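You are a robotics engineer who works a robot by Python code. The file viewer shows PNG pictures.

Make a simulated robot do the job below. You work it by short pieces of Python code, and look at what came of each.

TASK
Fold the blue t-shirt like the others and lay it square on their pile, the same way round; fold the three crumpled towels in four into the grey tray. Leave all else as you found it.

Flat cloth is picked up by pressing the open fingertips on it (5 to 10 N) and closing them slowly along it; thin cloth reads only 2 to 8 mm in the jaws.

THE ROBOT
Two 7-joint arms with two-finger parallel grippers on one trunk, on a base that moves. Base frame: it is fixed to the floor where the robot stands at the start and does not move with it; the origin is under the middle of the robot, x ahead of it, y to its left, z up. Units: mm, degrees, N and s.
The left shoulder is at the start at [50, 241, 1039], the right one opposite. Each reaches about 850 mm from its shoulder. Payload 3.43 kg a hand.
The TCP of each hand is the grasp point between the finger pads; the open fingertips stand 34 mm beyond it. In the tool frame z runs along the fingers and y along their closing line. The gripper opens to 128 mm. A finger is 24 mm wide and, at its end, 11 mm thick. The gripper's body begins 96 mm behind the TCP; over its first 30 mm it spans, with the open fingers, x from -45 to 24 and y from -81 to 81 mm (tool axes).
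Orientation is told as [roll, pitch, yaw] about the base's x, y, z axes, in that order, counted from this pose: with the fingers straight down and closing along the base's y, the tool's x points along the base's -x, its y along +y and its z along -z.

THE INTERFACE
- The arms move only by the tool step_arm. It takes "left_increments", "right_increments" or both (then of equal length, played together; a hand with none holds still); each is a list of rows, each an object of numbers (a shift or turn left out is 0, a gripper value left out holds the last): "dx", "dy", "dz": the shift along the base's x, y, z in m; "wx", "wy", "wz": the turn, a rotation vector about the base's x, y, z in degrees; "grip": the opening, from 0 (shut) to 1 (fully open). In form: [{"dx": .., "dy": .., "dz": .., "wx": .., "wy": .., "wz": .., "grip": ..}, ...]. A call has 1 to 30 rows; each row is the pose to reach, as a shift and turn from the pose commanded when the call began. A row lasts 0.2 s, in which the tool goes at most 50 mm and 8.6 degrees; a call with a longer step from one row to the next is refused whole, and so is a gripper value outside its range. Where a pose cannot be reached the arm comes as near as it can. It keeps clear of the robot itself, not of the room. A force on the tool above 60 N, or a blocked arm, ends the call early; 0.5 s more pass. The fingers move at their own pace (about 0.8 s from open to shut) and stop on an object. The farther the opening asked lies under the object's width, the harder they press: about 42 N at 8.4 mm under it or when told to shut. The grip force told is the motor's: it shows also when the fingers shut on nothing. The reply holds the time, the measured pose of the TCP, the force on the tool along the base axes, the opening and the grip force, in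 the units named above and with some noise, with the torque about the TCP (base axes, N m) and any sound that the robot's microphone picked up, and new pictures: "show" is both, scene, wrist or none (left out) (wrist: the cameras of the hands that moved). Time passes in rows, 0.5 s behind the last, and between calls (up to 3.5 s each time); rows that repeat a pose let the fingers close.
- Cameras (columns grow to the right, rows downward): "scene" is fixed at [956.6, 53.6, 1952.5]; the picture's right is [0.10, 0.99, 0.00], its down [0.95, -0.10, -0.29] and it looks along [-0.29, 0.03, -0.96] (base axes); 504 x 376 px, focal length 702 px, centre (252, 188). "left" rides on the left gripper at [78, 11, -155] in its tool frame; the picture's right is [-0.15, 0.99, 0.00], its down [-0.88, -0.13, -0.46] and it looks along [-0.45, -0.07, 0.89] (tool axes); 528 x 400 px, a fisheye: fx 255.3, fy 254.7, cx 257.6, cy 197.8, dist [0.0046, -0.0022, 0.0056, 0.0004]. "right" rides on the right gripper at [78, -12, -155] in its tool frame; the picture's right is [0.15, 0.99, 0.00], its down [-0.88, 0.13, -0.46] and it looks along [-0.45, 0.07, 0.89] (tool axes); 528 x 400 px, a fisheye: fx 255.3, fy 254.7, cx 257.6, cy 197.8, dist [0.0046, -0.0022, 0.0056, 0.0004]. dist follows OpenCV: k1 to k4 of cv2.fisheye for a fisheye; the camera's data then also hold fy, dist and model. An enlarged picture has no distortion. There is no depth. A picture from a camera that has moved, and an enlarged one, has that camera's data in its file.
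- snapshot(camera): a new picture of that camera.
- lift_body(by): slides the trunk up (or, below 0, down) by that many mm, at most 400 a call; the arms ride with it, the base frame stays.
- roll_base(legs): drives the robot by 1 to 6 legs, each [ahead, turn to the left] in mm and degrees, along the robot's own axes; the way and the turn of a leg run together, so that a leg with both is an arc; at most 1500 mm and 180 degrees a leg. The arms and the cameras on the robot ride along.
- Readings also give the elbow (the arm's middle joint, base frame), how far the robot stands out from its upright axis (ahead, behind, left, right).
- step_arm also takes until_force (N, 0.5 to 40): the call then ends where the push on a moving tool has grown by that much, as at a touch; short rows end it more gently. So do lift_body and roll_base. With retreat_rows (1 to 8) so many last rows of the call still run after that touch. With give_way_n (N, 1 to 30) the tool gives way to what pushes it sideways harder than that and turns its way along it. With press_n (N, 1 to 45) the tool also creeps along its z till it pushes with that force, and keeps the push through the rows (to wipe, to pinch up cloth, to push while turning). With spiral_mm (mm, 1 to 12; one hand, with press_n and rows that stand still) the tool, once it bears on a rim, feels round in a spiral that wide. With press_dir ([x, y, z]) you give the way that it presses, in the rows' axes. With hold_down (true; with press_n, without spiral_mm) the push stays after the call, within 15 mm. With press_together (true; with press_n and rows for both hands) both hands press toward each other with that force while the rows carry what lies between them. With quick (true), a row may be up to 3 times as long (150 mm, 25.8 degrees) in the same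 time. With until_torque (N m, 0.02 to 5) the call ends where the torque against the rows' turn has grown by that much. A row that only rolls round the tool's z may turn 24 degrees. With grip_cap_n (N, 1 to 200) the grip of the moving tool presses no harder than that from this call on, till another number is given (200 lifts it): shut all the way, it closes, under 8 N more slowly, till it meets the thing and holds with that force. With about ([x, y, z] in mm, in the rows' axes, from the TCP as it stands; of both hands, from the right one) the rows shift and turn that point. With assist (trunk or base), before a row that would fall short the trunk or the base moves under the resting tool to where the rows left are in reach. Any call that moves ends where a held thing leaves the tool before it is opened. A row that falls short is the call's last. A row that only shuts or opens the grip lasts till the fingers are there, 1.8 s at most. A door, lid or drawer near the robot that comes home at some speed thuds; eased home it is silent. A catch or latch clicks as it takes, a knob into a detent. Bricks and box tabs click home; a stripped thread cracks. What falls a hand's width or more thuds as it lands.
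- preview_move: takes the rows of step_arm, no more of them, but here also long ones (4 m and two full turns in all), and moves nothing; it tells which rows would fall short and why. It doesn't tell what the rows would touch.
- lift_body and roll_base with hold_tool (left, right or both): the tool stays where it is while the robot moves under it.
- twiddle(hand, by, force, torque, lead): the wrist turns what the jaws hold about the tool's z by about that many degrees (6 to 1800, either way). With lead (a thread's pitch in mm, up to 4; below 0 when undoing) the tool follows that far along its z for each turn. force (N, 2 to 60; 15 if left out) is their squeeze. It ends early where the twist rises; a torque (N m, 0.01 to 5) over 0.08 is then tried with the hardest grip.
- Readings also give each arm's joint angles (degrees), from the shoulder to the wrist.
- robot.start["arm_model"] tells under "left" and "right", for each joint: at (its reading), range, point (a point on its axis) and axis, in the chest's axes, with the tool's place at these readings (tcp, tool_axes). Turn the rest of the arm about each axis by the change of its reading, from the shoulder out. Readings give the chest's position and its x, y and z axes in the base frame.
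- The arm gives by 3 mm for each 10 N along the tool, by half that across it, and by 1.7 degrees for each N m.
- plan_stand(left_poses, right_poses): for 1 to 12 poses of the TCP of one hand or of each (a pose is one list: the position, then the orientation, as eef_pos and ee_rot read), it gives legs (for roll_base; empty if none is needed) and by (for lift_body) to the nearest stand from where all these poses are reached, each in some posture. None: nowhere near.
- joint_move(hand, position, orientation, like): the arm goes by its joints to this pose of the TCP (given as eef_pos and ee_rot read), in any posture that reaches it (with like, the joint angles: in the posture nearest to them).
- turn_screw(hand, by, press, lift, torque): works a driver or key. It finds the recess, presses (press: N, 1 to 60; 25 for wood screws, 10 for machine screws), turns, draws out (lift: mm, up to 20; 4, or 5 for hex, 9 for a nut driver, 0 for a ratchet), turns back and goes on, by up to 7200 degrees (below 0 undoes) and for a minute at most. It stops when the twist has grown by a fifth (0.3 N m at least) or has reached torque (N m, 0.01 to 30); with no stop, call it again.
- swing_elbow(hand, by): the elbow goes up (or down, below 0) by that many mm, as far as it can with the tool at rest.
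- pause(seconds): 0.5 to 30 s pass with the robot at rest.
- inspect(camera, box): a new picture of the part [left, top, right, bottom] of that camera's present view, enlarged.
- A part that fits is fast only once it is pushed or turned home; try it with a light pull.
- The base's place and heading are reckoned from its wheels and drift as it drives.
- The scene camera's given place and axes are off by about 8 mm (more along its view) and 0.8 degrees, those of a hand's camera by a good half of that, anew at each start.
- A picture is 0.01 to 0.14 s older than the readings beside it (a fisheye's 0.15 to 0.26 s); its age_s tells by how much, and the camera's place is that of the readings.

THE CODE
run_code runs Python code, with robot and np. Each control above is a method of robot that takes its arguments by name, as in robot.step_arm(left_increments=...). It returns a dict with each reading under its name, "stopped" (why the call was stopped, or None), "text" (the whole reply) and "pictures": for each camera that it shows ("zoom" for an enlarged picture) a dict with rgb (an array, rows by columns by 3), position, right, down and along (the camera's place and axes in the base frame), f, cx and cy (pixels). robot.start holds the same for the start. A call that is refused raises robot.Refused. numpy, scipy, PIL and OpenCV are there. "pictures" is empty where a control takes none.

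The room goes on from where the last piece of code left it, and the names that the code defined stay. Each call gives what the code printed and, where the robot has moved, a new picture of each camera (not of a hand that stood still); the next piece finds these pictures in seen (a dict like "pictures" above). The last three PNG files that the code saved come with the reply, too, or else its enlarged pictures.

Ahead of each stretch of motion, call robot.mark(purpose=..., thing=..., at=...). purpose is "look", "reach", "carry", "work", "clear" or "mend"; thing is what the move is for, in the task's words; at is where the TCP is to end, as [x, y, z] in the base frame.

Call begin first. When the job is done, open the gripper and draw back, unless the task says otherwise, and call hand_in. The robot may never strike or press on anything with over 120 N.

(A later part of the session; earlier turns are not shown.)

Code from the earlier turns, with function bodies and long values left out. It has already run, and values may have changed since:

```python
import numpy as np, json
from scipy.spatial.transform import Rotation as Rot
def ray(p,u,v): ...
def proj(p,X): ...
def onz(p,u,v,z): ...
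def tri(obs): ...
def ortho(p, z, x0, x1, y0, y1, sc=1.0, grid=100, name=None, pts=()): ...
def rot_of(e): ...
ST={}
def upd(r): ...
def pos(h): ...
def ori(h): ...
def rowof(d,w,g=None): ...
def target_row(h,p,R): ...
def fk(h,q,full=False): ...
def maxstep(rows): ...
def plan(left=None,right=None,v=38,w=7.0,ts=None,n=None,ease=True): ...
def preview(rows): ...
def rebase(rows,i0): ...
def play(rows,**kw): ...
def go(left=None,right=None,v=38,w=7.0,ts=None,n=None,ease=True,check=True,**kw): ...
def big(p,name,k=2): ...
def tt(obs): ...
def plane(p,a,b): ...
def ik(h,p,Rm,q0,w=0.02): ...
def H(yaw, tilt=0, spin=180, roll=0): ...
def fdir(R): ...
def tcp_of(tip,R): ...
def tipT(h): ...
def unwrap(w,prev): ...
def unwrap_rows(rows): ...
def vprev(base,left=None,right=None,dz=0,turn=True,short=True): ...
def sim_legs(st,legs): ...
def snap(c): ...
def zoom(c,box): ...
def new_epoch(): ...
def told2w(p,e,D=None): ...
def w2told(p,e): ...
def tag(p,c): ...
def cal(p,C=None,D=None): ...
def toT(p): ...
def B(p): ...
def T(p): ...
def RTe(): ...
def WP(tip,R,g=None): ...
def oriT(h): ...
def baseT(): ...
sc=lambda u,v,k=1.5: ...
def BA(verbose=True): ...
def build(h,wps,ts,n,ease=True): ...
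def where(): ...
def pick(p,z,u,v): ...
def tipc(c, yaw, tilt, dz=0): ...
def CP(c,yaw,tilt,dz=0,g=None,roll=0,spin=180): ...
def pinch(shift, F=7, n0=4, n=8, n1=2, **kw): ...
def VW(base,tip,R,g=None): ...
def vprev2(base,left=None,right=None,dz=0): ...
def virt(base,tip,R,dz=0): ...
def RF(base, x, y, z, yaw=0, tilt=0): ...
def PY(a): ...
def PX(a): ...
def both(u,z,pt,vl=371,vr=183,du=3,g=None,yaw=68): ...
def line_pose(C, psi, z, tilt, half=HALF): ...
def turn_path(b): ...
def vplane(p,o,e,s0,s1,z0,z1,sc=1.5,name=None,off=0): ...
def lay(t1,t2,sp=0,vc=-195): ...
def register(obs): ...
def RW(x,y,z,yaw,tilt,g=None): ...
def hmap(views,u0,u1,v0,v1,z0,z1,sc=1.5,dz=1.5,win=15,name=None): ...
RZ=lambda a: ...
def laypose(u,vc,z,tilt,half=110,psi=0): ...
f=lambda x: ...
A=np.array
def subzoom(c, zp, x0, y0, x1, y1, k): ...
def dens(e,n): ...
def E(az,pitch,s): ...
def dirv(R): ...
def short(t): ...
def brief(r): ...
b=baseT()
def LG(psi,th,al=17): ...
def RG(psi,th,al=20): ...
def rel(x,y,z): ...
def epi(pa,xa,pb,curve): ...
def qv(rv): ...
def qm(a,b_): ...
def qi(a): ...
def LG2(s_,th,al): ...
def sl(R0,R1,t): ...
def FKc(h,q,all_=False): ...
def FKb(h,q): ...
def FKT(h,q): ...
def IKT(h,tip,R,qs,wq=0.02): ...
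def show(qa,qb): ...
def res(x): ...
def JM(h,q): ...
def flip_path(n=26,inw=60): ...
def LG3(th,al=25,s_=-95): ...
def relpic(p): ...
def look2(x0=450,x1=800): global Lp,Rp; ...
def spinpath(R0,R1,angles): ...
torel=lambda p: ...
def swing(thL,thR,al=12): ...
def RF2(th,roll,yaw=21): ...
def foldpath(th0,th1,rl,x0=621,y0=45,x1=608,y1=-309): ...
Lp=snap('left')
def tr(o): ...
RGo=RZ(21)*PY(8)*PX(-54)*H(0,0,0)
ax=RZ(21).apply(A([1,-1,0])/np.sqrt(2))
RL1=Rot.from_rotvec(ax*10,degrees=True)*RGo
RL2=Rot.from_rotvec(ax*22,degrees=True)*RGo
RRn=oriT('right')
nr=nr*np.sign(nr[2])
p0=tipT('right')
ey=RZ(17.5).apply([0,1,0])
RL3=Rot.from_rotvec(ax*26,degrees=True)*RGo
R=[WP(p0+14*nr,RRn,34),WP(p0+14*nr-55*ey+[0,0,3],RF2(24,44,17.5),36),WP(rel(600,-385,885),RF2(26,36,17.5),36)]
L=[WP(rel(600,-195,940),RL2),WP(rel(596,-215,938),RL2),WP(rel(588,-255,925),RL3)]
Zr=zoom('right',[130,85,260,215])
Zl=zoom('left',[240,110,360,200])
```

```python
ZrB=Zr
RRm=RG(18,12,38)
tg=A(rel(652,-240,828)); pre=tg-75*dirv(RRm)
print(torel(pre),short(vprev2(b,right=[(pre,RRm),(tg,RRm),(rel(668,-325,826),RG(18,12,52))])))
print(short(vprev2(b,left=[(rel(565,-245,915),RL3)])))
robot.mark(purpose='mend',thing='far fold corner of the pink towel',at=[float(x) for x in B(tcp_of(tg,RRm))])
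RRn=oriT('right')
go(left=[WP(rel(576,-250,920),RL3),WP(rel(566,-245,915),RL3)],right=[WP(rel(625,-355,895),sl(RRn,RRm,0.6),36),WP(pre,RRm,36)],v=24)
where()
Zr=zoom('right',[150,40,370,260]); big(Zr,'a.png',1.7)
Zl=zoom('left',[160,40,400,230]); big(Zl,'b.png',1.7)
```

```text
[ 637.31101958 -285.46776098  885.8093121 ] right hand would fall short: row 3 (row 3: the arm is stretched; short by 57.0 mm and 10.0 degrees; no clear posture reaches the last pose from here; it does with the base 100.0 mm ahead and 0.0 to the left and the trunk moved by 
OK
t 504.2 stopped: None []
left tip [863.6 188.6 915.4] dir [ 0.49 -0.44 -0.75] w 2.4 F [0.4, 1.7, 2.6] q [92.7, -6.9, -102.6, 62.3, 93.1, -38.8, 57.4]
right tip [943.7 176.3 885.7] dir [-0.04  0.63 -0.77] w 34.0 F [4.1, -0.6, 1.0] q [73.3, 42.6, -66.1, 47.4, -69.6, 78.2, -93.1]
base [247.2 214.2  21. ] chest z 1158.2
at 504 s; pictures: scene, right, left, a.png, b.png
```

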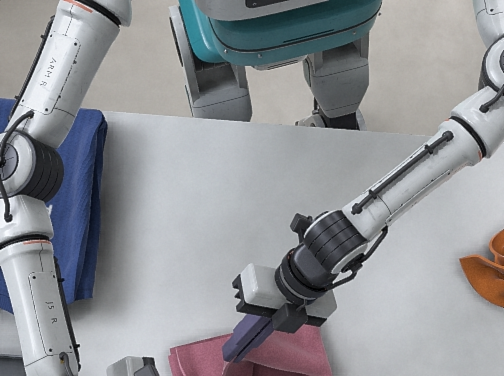

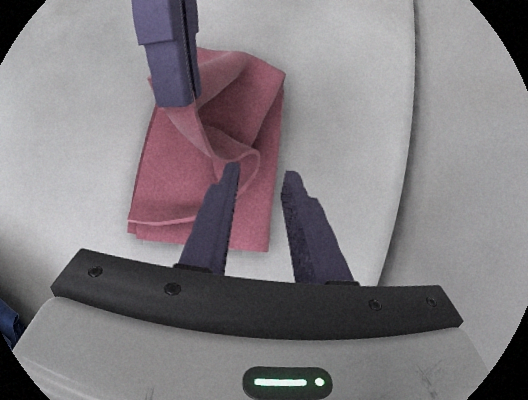

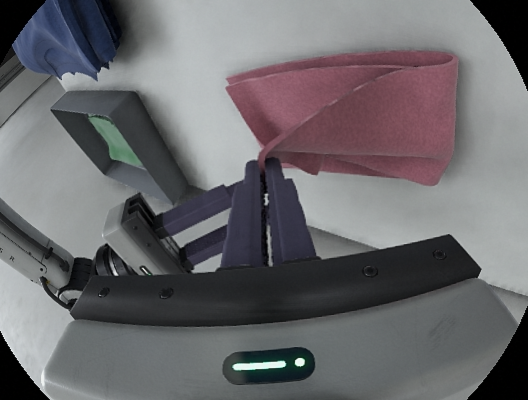

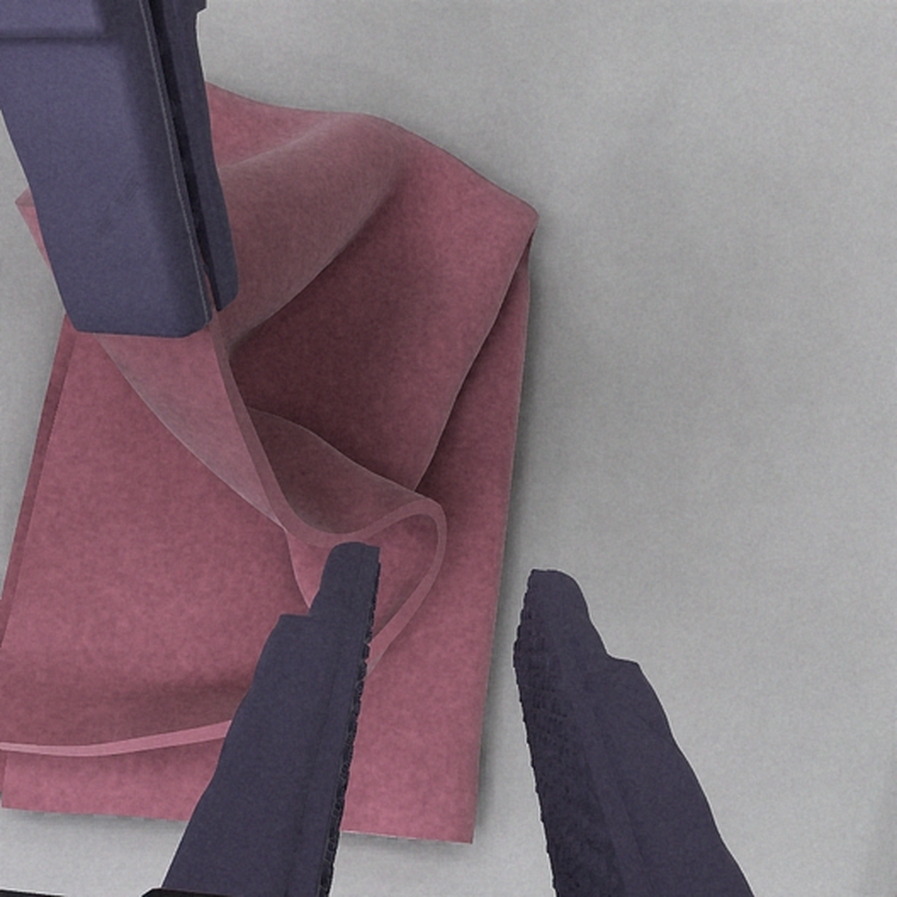

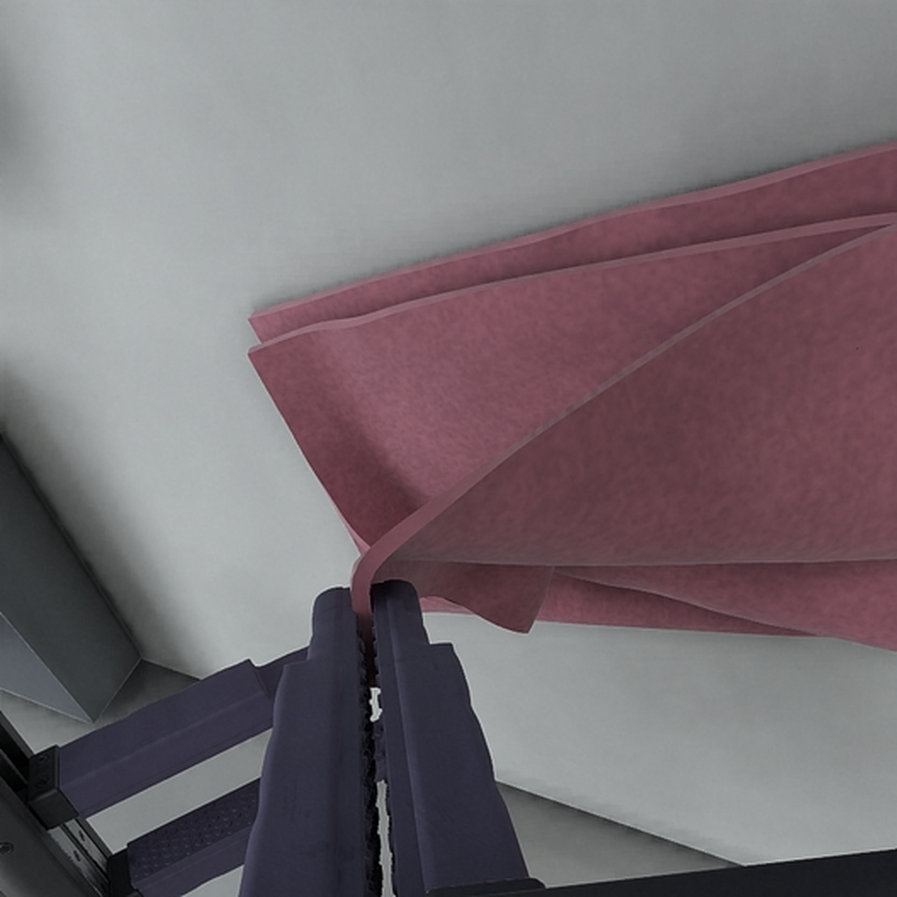

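```python
k=1.7
ap,e=tr([(Zr,436/k,503/k),(Zl,528/k,631/k)]); print('apex',ap,e)
print('inner corner?',tr([(Zl,249/k,352/k),(snap('right'),128*k/k,221)]))
P=relpic(Zr)
for px in[(440,540),(420,605),(375,660),(230,727),(0,748),(345,540),(290,515),(472,840)]:
    print(px,[onz(P,px[0]/k,px[1]/k,z).round(0) for z in (815,835,850)])
for th,al in((12,38),(22,38),(30,38),(30,45),(35,50),(40,45)):
    print(th,al,short(vprev2(b,right=[(rel(650,-240,830),RG(18,th,38)),(rel(668,-325,828),RG(18,th,al))])))
```

```text
apex [ 644. -246.  849.] [1.2, 1.2]
inner corner? (array([ 530., -326.,  822.]), [0.6, 0.6])
(440, 540) [array([ 656., -245.,  815.]), array([ 650., -253.,  835.]), array([ 646., -258.,  850.])]
(420, 605) [array([ 651., -268.,  815.]), array([ 645., -274.,  835.]), array([ 641., -278.,  850.])]
(375, 660) [array([ 637., -288.,  815.]), array([ 633., -292.,  835.]), array([ 630., -295.,  850.])]
(230, 727) [array([ 596., -314.,  815.]), array([ 595., -316.,  835.]), array([ 594., -317.,  850.])]
(0, 748) [array([ 536., -326.,  815.]), array([ 539., -327.,  835.]), array([ 542., -328.,  850.])]
(345, 540) [array([ 624., -251.,  815.]), array([ 621., -258.,  835.]), array([ 619., -263.,  850.])]
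(290, 515) [array([ 606., -246.,  815.]), array([ 604., -253.,  835.]), array([ 603., -259.,  850.])]
(472, 840) [array([ 673., -341.,  815.]), array([ 666., -341.,  835.]), array([ 661., -341.,  850.])]
12 38 right hand would fall short: row 2 (row 2: the arm is stretched; short by 25.0 mm and 0.0 degrees; no clear posture reaches the last pose from here; it does with the base 100.0 mm ahead and 0.0 to the left; it does with the tool t
22 38 OK
30 38 OK
30 45 OK
35 50 OK
40 45 OK
at 504 s; pictures: scene
```

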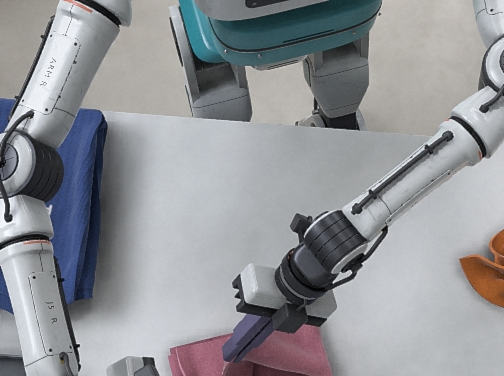

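```python
RRm=RG(18,10,38)
tg=A(rel(649,-252,830))
print(short(vprev2(b,right=[(tg,RRm)])))
go(right=[WP(tg-32*dirv(RRm),RRm,30),WP(tg,RRm,30)],v=14)
play({'right':[rowof([0,0,0],[0,0,0],0)]})
where()
Zr=zoom('right',[170,70,350,250]); big(Zr,'a.png',1.5)
Zl=zoom('left',[230,110,380,220]); big(Zl,'b.png',1.5)
```

```text
OK
t 505.7 stopped: None []
t 506.5 stopped: None []
left tip [863.5 188.1 915.6] dir [ 0.49 -0.44 -0.75] w 2.4 F [0.4, 1.7, 3.0] q [92.7, -7.0, -102.6, 62.3, 93.1, -38.8, 57.4]
right tip [943.7 211.4 830.6] dir [-0.06  0.63 -0.78] w 0.0 F [1.5, 0.0, -0.1] q [70.5, 34.3, -67.0, 37.8, -70.3, 75.1, -96.3]
base [247.2 214.2  21. ] chest z 1158.2
at 507 s; pictures: scene, right, a.png, b.png
```

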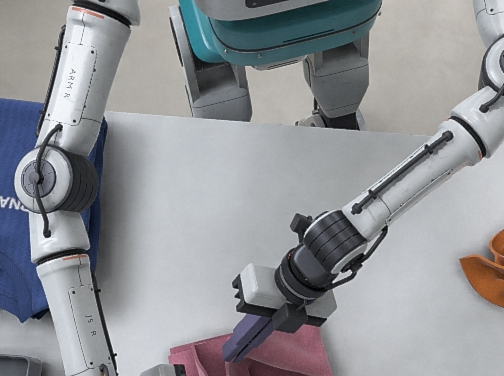

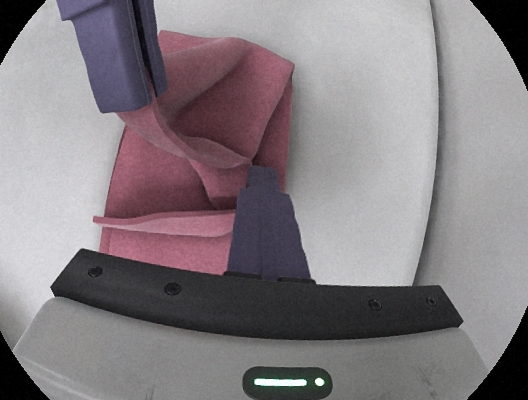

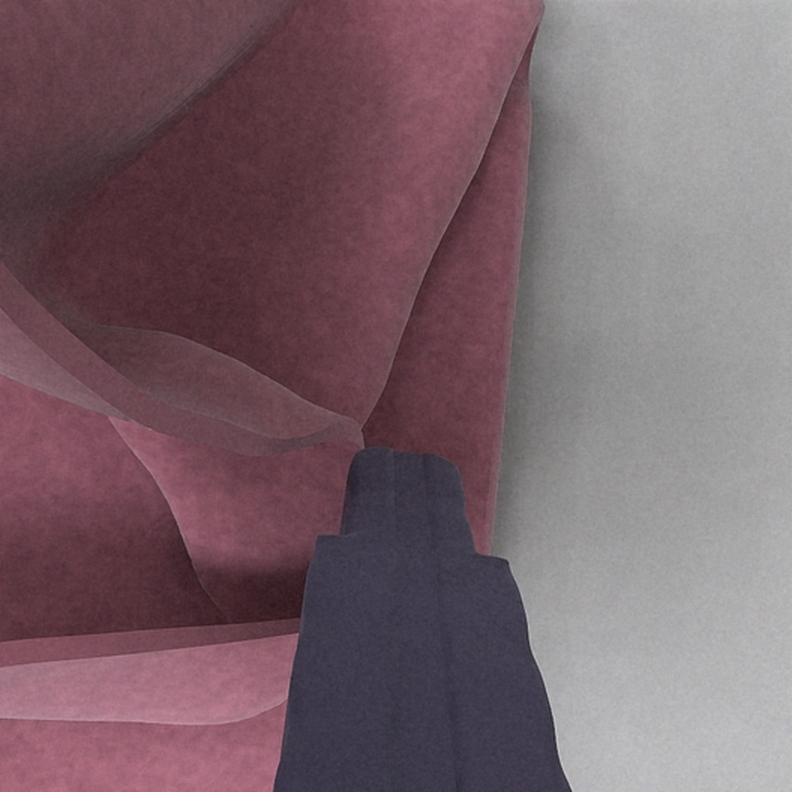

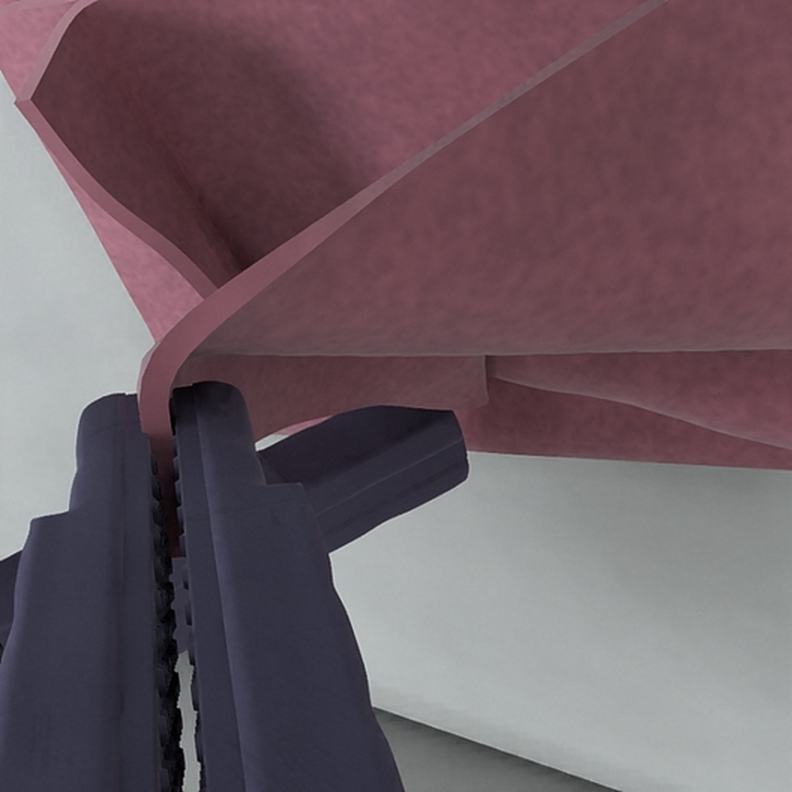

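```python
robot.mark(purpose='mend',thing='far fold corner of the pink towel',at=[float(x) for x in B(tcp_of(rel(663,-325,824),RG(18,22,38)))])
go(right=[WP(rel(652,-272,826),RG(18,13,38)),WP(rel(657,-298,824),RG(18,18,38)),WP(rel(662,-322,824),RG(18,22,38))],v=10)
where()
Zr=zoom('right',[130,30,370,270]); big(Zr,'a.png',1.6)
Zl=zoom('left',[190,40,470,230]); big(Zl,'b.png',1.6)
```

```text
t 509.1 stopped: None []
left tip [863.5 188.4 915.4] dir [ 0.49 -0.44 -0.75] w 2.4 F [0.2, 1.3, 3.1] q [92.7, -7.0, -102.6, 62.3, 93.1, -38.8, 57.4]
right tip [981.  150.7 824.4] dir [ 0.09  0.68 -0.72] w 0.0 F [3.0, -2.1, -1.6] q [66.0, 40.3, -61.7, 36.5, -67.3, 69.9, -112.5]
base [247.2 214.2  21. ] chest z 1158.2
at 509 s; pictures: scene, right, a.png, b.png
```

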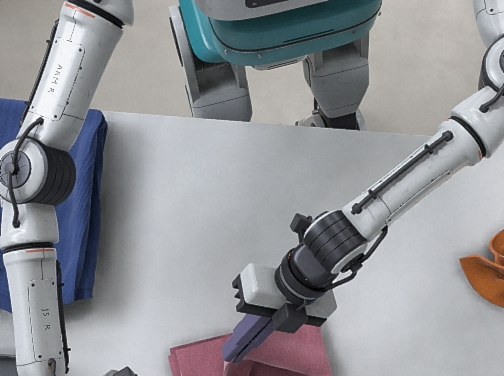

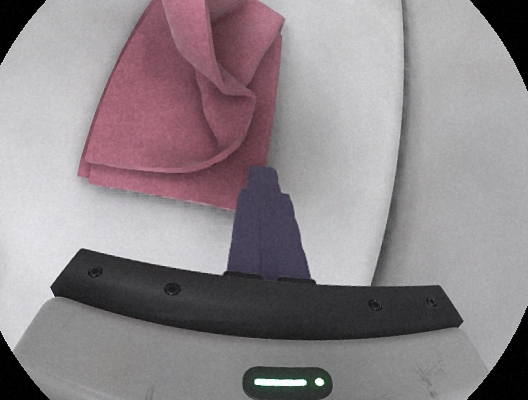

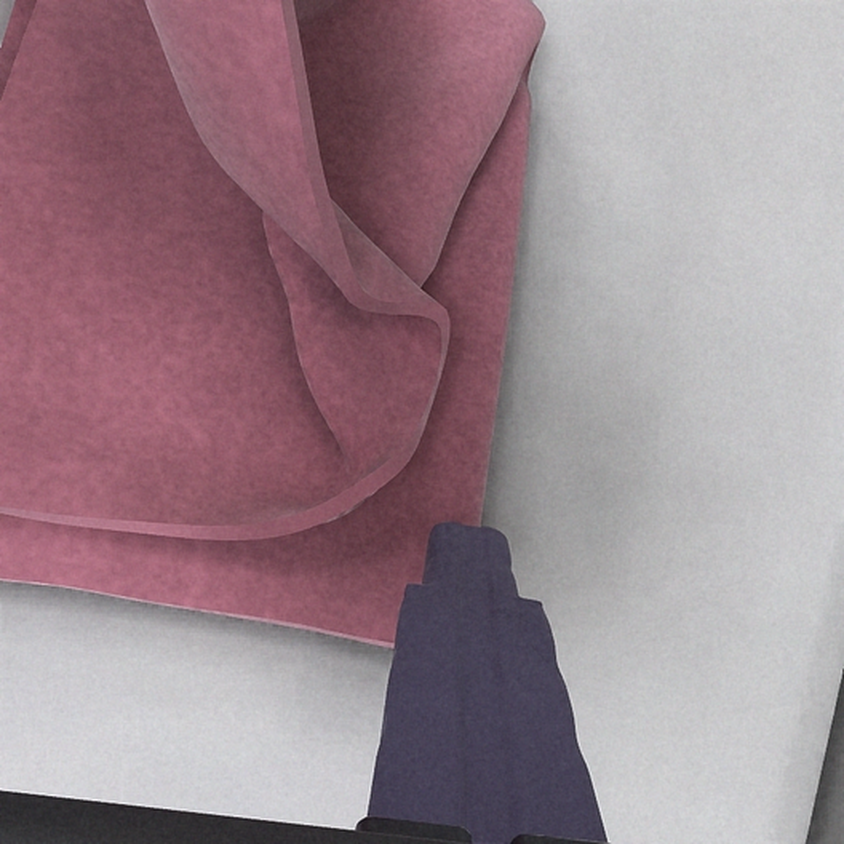

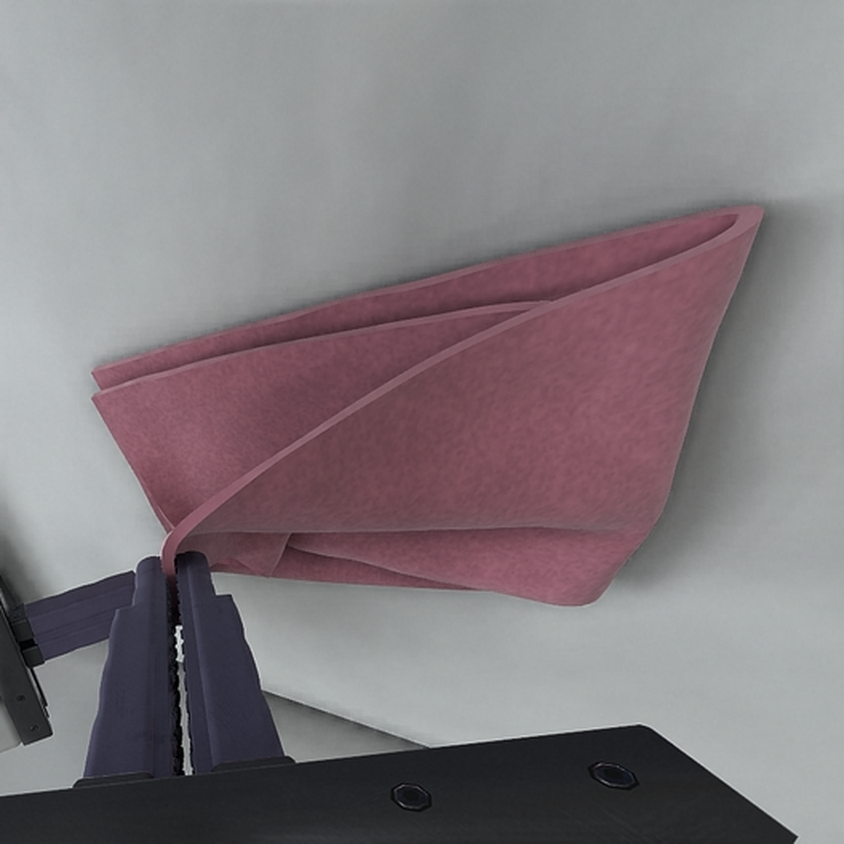

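```python
k=1.6
ap,e=tr([(Zr,445/k,315/k),(Zl,272/k,577/k)]); print('apex',ap,e)
RRs=RF2(6,18,18)
tg=A(rel(642,-266,831)); pre=tg+A([0,0,42])
RRn=oriT('right')
print(short(vprev2(b,right=[(rel(655,-315,870),sl(RRn,RRs,0.35)),(rel(646,-290,882),sl(RRn,RRs,0.8)),(pre,RRs),(tg,RRs),(rel(664,-322,830),RF2(24,42,18))])))
go(left=[WP(rel(562,-246,910),RL3),WP(rel(555,-247,902),RL3),WP(rel(550,-248,897),RL3)],
   right=[WP(rel(655,-315,868),sl(RRn,RRs,0.3),25),WP(rel(646,-290,882),sl(RRn,RRs,0.8),50),WP(pre,RRs,58)],v=22)
where()
Zr=zoom('right',[150,70,370,290]); big(Zr,'a.png',1.6)
Zl=zoom('left',[190,80,370,220]); big(Zl,'b.png',1.6)
```

```text
apex [ 647. -258.  839.] [1.8, 1.8]
OK
t 512.7 stopped: None []
left tip [849.5 179.7 897.2] dir [ 0.49 -0.45 -0.75] w 2.4 F [0.1, 0.2, -0.4] q [92.8, -6.7, -106.0, 66.2, 89.8, -35.3, 63.1]
right tip [941.2 196.1 872.4] dir [-0.01  0.32 -0.95] w 58.8 F [1.7, -1.0, -0.8] q [83.6, 34.5, -82.0, 49.5, -81.1, 79.5, 14.8]
base [247.2 214.2  21. ] chest z 1157.7
at 513 s; pictures: scene, right, left, a.png, b.png
```

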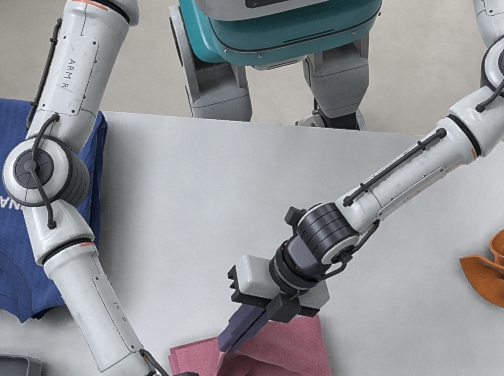

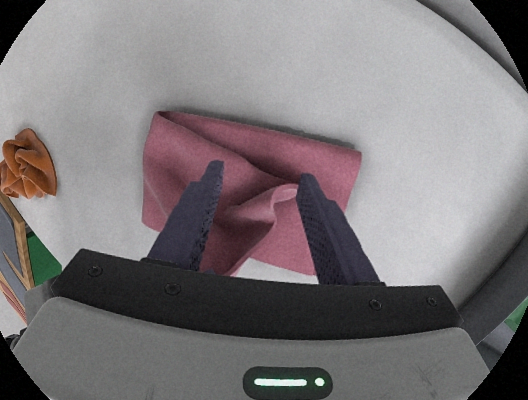

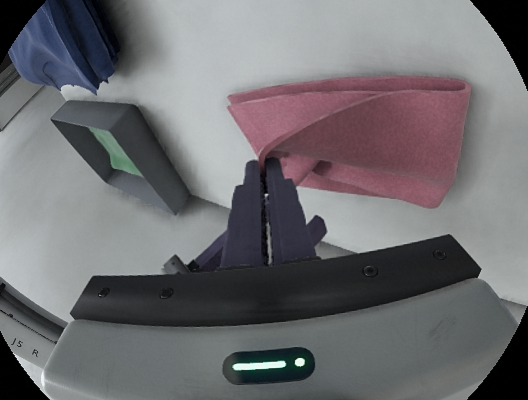

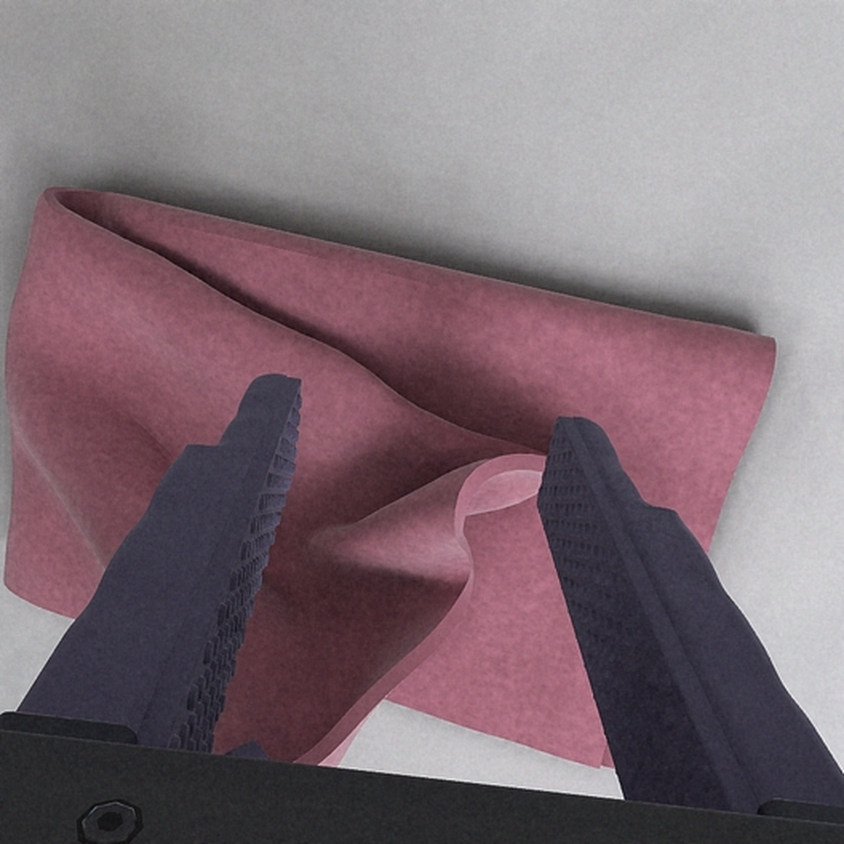

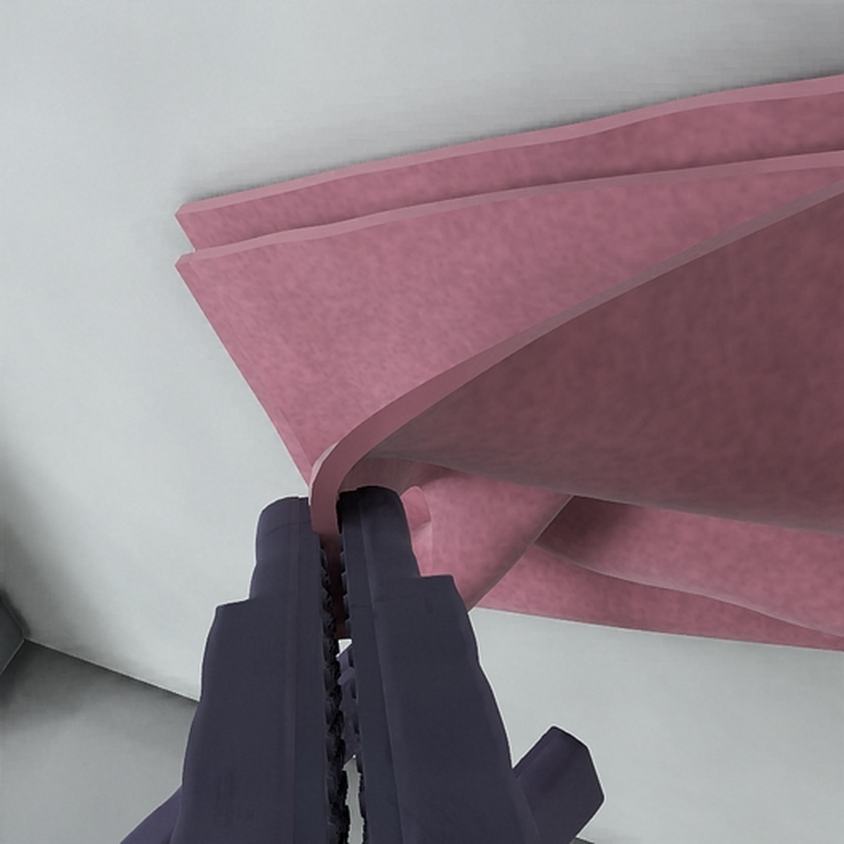

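```python
P=relpic(Zr); PL=relpic(Zl)
for px in[(500,457),(458,520),(470,590),(390,695),(310,543),(545,458)]:
    print(px,[(onz(P,px[0]/k,px[1]/k,z).round(0),(proj(PL,onz(P,px[0]/k,px[1]/k,z))*k).round(0)) for z in (825,840,855,870)])
z2=zoom('right',[240,165,320,245]); big(z2,'a.png',1.5)
zs=zoom('scene',[160,320,260,376]); big(zs,'b.png',1.5)
```

```text
(500, 457) [(array([ 628., -278.,  825.]), array([473., 534.])), (array([ 633., -280.,  840.]), array([452., 584.])), (array([ 637., -283.,  855.]), array([431., 634.])), (array([ 641., -285.,  870.]), array([409., 685.]))]
(458, 520) [(array([ 606., -269.,  825.]), array([473., 478.])), (array([ 612., -272.,  840.]), array([451., 534.])), (array([ 618., -275.,  855.]), array([429., 591.])), (array([ 623., -277.,  870.]), array([406., 648.]))]
(470, 590) [(array([ 585., -276.,  825.]), array([418., 419.])), (array([ 592., -279.,  840.]), array([399., 481.])), (array([ 599., -281.,  855.]), array([379., 543.])), (array([ 606., -283.,  870.]), array([360., 605.]))]
(390, 695) [(array([ 540., -256.,  825.]), array([417., 260.])), (array([ 550., -260.,  840.]), array([394., 344.])), (array([ 560., -263.,  855.]), array([372., 426.])), (array([ 570., -267.,  870.]), array([350., 507.]))]
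(310, 543) [(array([ 587., -222.,  825.]), array([623., 412.])), (array([ 594., -228.,  840.]), array([586., 482.])), (array([ 601., -234.,  855.]), array([550., 551.])), (array([ 607., -240.,  870.]), array([515., 619.]))]
(545, 458) [(array([ 631., -291.,  825.]), array([438., 540.])), (array([ 635., -292.,  840.]), array([419., 587.])), (array([ 639., -294.,  855.]), array([401., 636.])), (array([ 643., -295.,  870.]), array([382., 685.]))]
at 513 s; pictures: a.png, b.png
```

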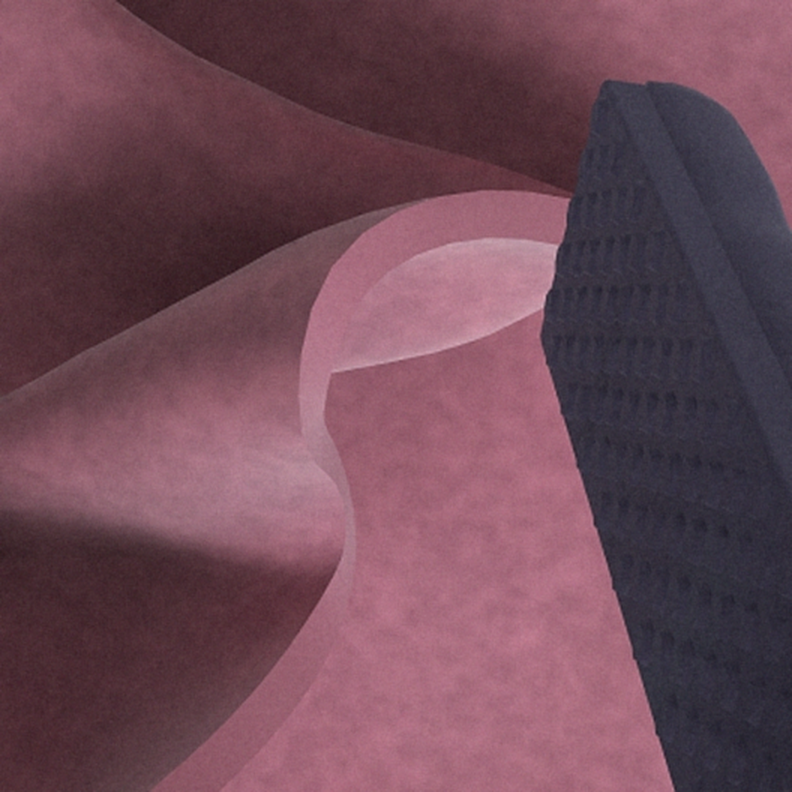

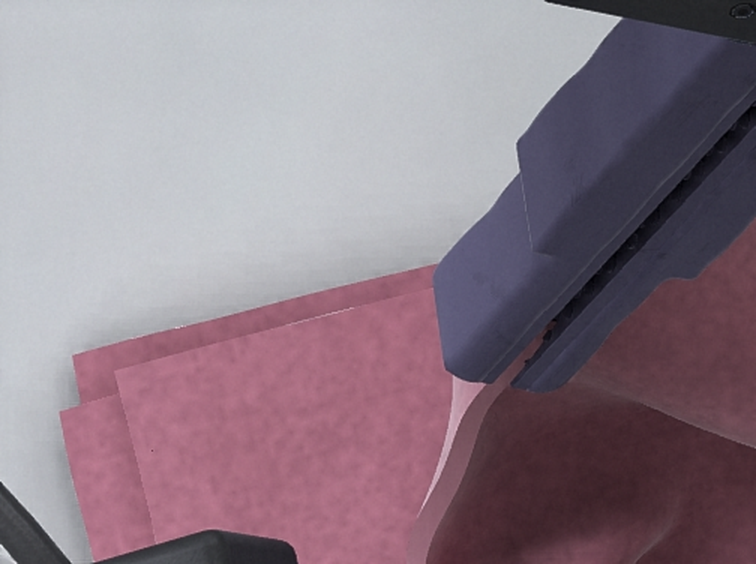

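```python
tg=A(rel(633,-286,836))
go(right=[WP(rel(636,-292,868),RRs,56),WP(tg,RRs,54)],v=14)
go(right=[WP(tg,RRs,0)],n=1)
where()
Zr=zoom('right',[150,70,370,290]); big(Zr,'a.png',1.6)
Zl=zoom('left',[190,80,370,220]); big(Zl,'b.png',1.6)
```

```text
t 514.3 stopped: None []
t 515.7 stopped: None []
left tip [849.5 179.7 897.2] dir [ 0.49 -0.45 -0.75] w 2.4 F [0.1, -0.2, -0.3] q [92.8, -6.7, -106.0, 66.2, 89.8, -35.3, 63.1]
right tip [941.3 174.1 836.4] dir [ 0.01  0.33 -0.94] w 2.4 F [3.6, -2.4, -0.2] q [79.5, 37.7, -81.8, 51.4, -81.4, 75.5, 12.7]
base [247.2 214.2  21. ] chest z 1157.7
at 516 s; pictures: scene, right, a.png, b.png
```

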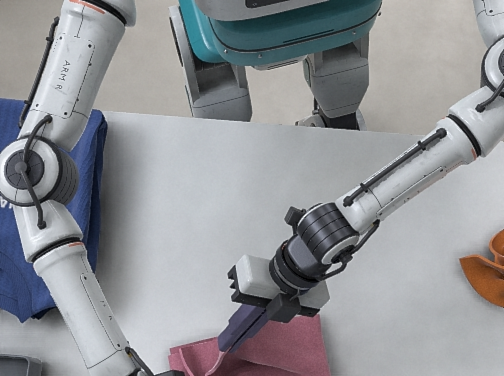

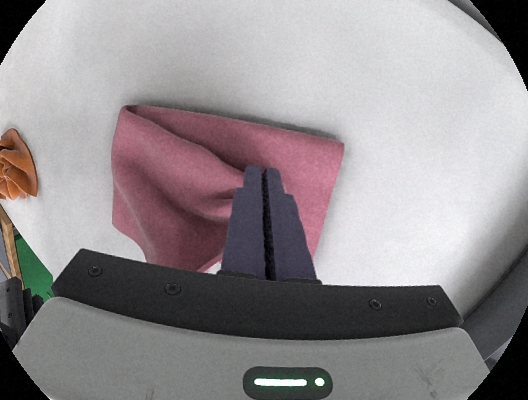

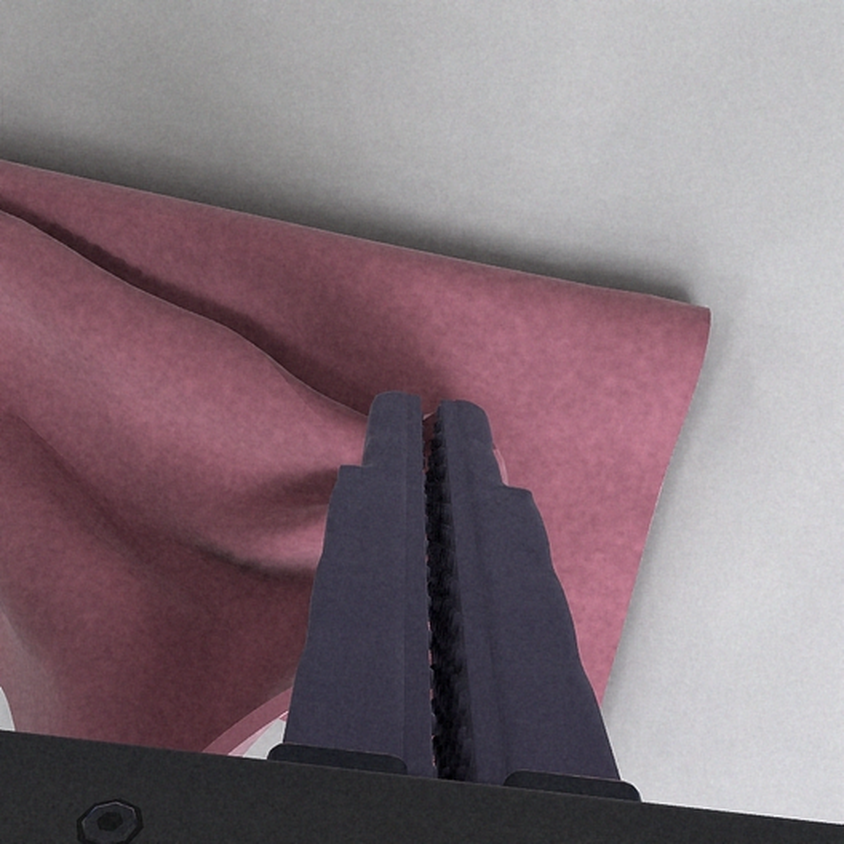

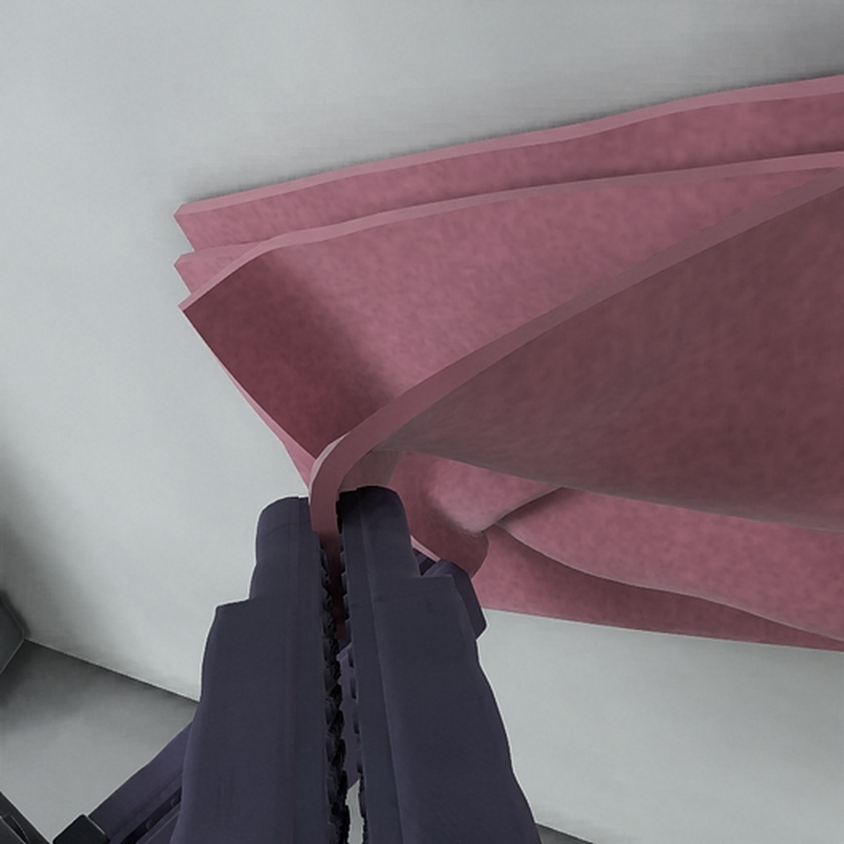

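```python
RL4=Rot.from_rotvec(ax*22,degrees=True)*RGo
L=[WP(rel(553,-275,882),RL3),WP(rel(555,-305,852),RL4)]
R=[WP(rel(650,-303,846),RF2(14,30,18)),WP(rel(664,-322,836),RF2(22,42,18))]
robot.mark(purpose='mend',thing='top half of the pink towel',at=[float(x) for x in R[-1][0]])
go(left=L,right=R,v=12,w=5)
where(); look2(480,760)
Zl=zoom('left',[170,50,490,260]); big(Zl,'a.png',1.7)
Zr=zoom('right',[110,70,390,300]); big(Zr,'b.png',1.7)
```

```text
PREVIEW: left hand would fall short: row 7, 8 (row 7: the arm would meet the robot's body; short by 5.0 mm and 1.0 degrees; the last pose is in reach with the trunk moved by -50.0 mm; with assist the robot looks for a place from which the rows are in reach)
Traceback (most recent call last):
  File "code230", line 5, in <module>
    go(left=L,right=R,v=12,w=5)
    ~~^^^^^^^^^^^^^^^^^^^^^^^^^
  File "code6", line 76, in go
    print('PREVIEW:',t); raise RuntimeError('not in reach')
                         ^^^^^^^^^^^^^^^^^^^^^^^^^^^^^^^^^^
RuntimeError: not in reach
at 516 s; pictures: scene
```

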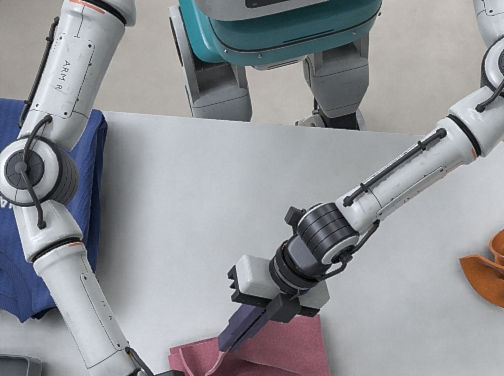

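```python
for ang,yaw in ((0,0),(10,0),(40,-15),(50,-25),(60,-35),(70,-45),(80,-50),(90,-55),(90,-45)):
    Rf=RZ(yaw)*Rot.from_rotvec(ax*ang,degrees=True)*RGo
    print(ang,yaw,RZ(-21).apply(dirv(Rf)).round(2),RZ(-21).apply(Rf.apply([0,1,0])).round(2),short(vprev2(b,left=[(rel(553,-275,882),sl(RL3,Rf,0.5)),(rel(555,-305,852),Rf),(rel(553,-322,830),Rf)]))[:110])
```

```text
0 0 [ 0.08 -0.81 -0.58] [ 0.11  0.59 -0.8 ] left hand would fall short: row 3 (row 3: the arm would meet the robot's body; short by 30.0 mm and 1.0 degree
10 0 [ 0.16 -0.73 -0.66] [ 0.21  0.68 -0.7 ] left hand would fall short: row 3 (row 3: the arm would meet the robot's body; short by 27.0 mm and 0.0 degree
40 -15 [ 0.3  -0.56 -0.78] [ 0.61  0.74 -0.3 ] left hand would fall short: row 2, 3 (row 2: the arm would meet the robot's body; short by 21.0 mm and 5.0 deg
50 -25 [ 0.32 -0.55 -0.77] [ 0.76  0.63 -0.14] left hand would fall short: row 2, 3 (row 2: the arm would meet the robot's body; short by 20.0 mm and 9.0 deg
60 -35 [ 0.35 -0.58 -0.74] [0.87 0.49 0.03] left hand would fall short: row 2, 3 (row 2: the arm would meet the robot's body; short by 14.0 mm and 8.0 deg
70 -45 [ 0.37 -0.63 -0.68] [0.92 0.34 0.19] left hand would fall short: row 3 (row 3: the arm would meet the robot's body; short by 28.0 mm and 0.0 degree
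80 -50 [ 0.43 -0.67 -0.61] [0.9  0.26 0.35] OK
90 -55 [ 0.46 -0.72 -0.51] [0.85 0.19 0.5 ] OK
90 -45 [ 0.58 -0.63 -0.51] [0.8  0.34 0.5 ] left hand would fall short: row 3 (row 3: the arm would meet the robot's body; short by 17.0 mm and 0.0 degree
at 516 s; pictures: scene
```

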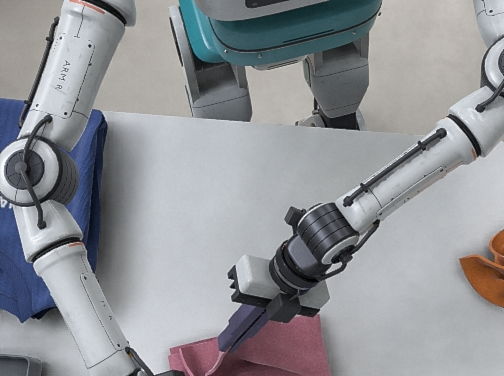

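```python
RL5=RZ(-50)*Rot.from_rotvec(ax*80,degrees=True)*RGo
print(RZ(-21).apply(RL5.apply([-1,0,0])).round(2))
L=[WP(rel(554,-275,884),sl(RL3,RL5,0.6)),WP(rel(555,-308,852),RL5)]
R=[WP(rel(648,-302,846),RF2(14,30,18)),WP(rel(664,-322,836),RF2(22,42,18))]
go(left=L,right=R,v=12,w=6)
where(); look2(480,760)
big(Lp,'a.png',1.9)
Zr=zoom('right',[110,70,390,300]); big(Zr,'b.png',1.7)
```

```text
[ 0.08  0.7  -0.71]
t 519.1 stopped: None []
left tip [876.  125.4 852.3] dir [ 0.64 -0.48 -0.6 ] w 2.4 F [-2.6, 0.9, 1.3] q [86.0, -16.1, -115.5, 58.8, 59.6, -20.0, 22.6]
right tip [982.6 151.5 835.5] dir [ 0.06  0.72 -0.69] w 2.4 F [2.8, -1.2, -0.3] q [69.3, 37.6, -65.0, 27.9, -61.1, 74.1, -28.5]
base [247.2 214.2  21. ] chest z 1156.9
at 519 s; pictures: scene, right, left, c.png, a.png, b.png
```

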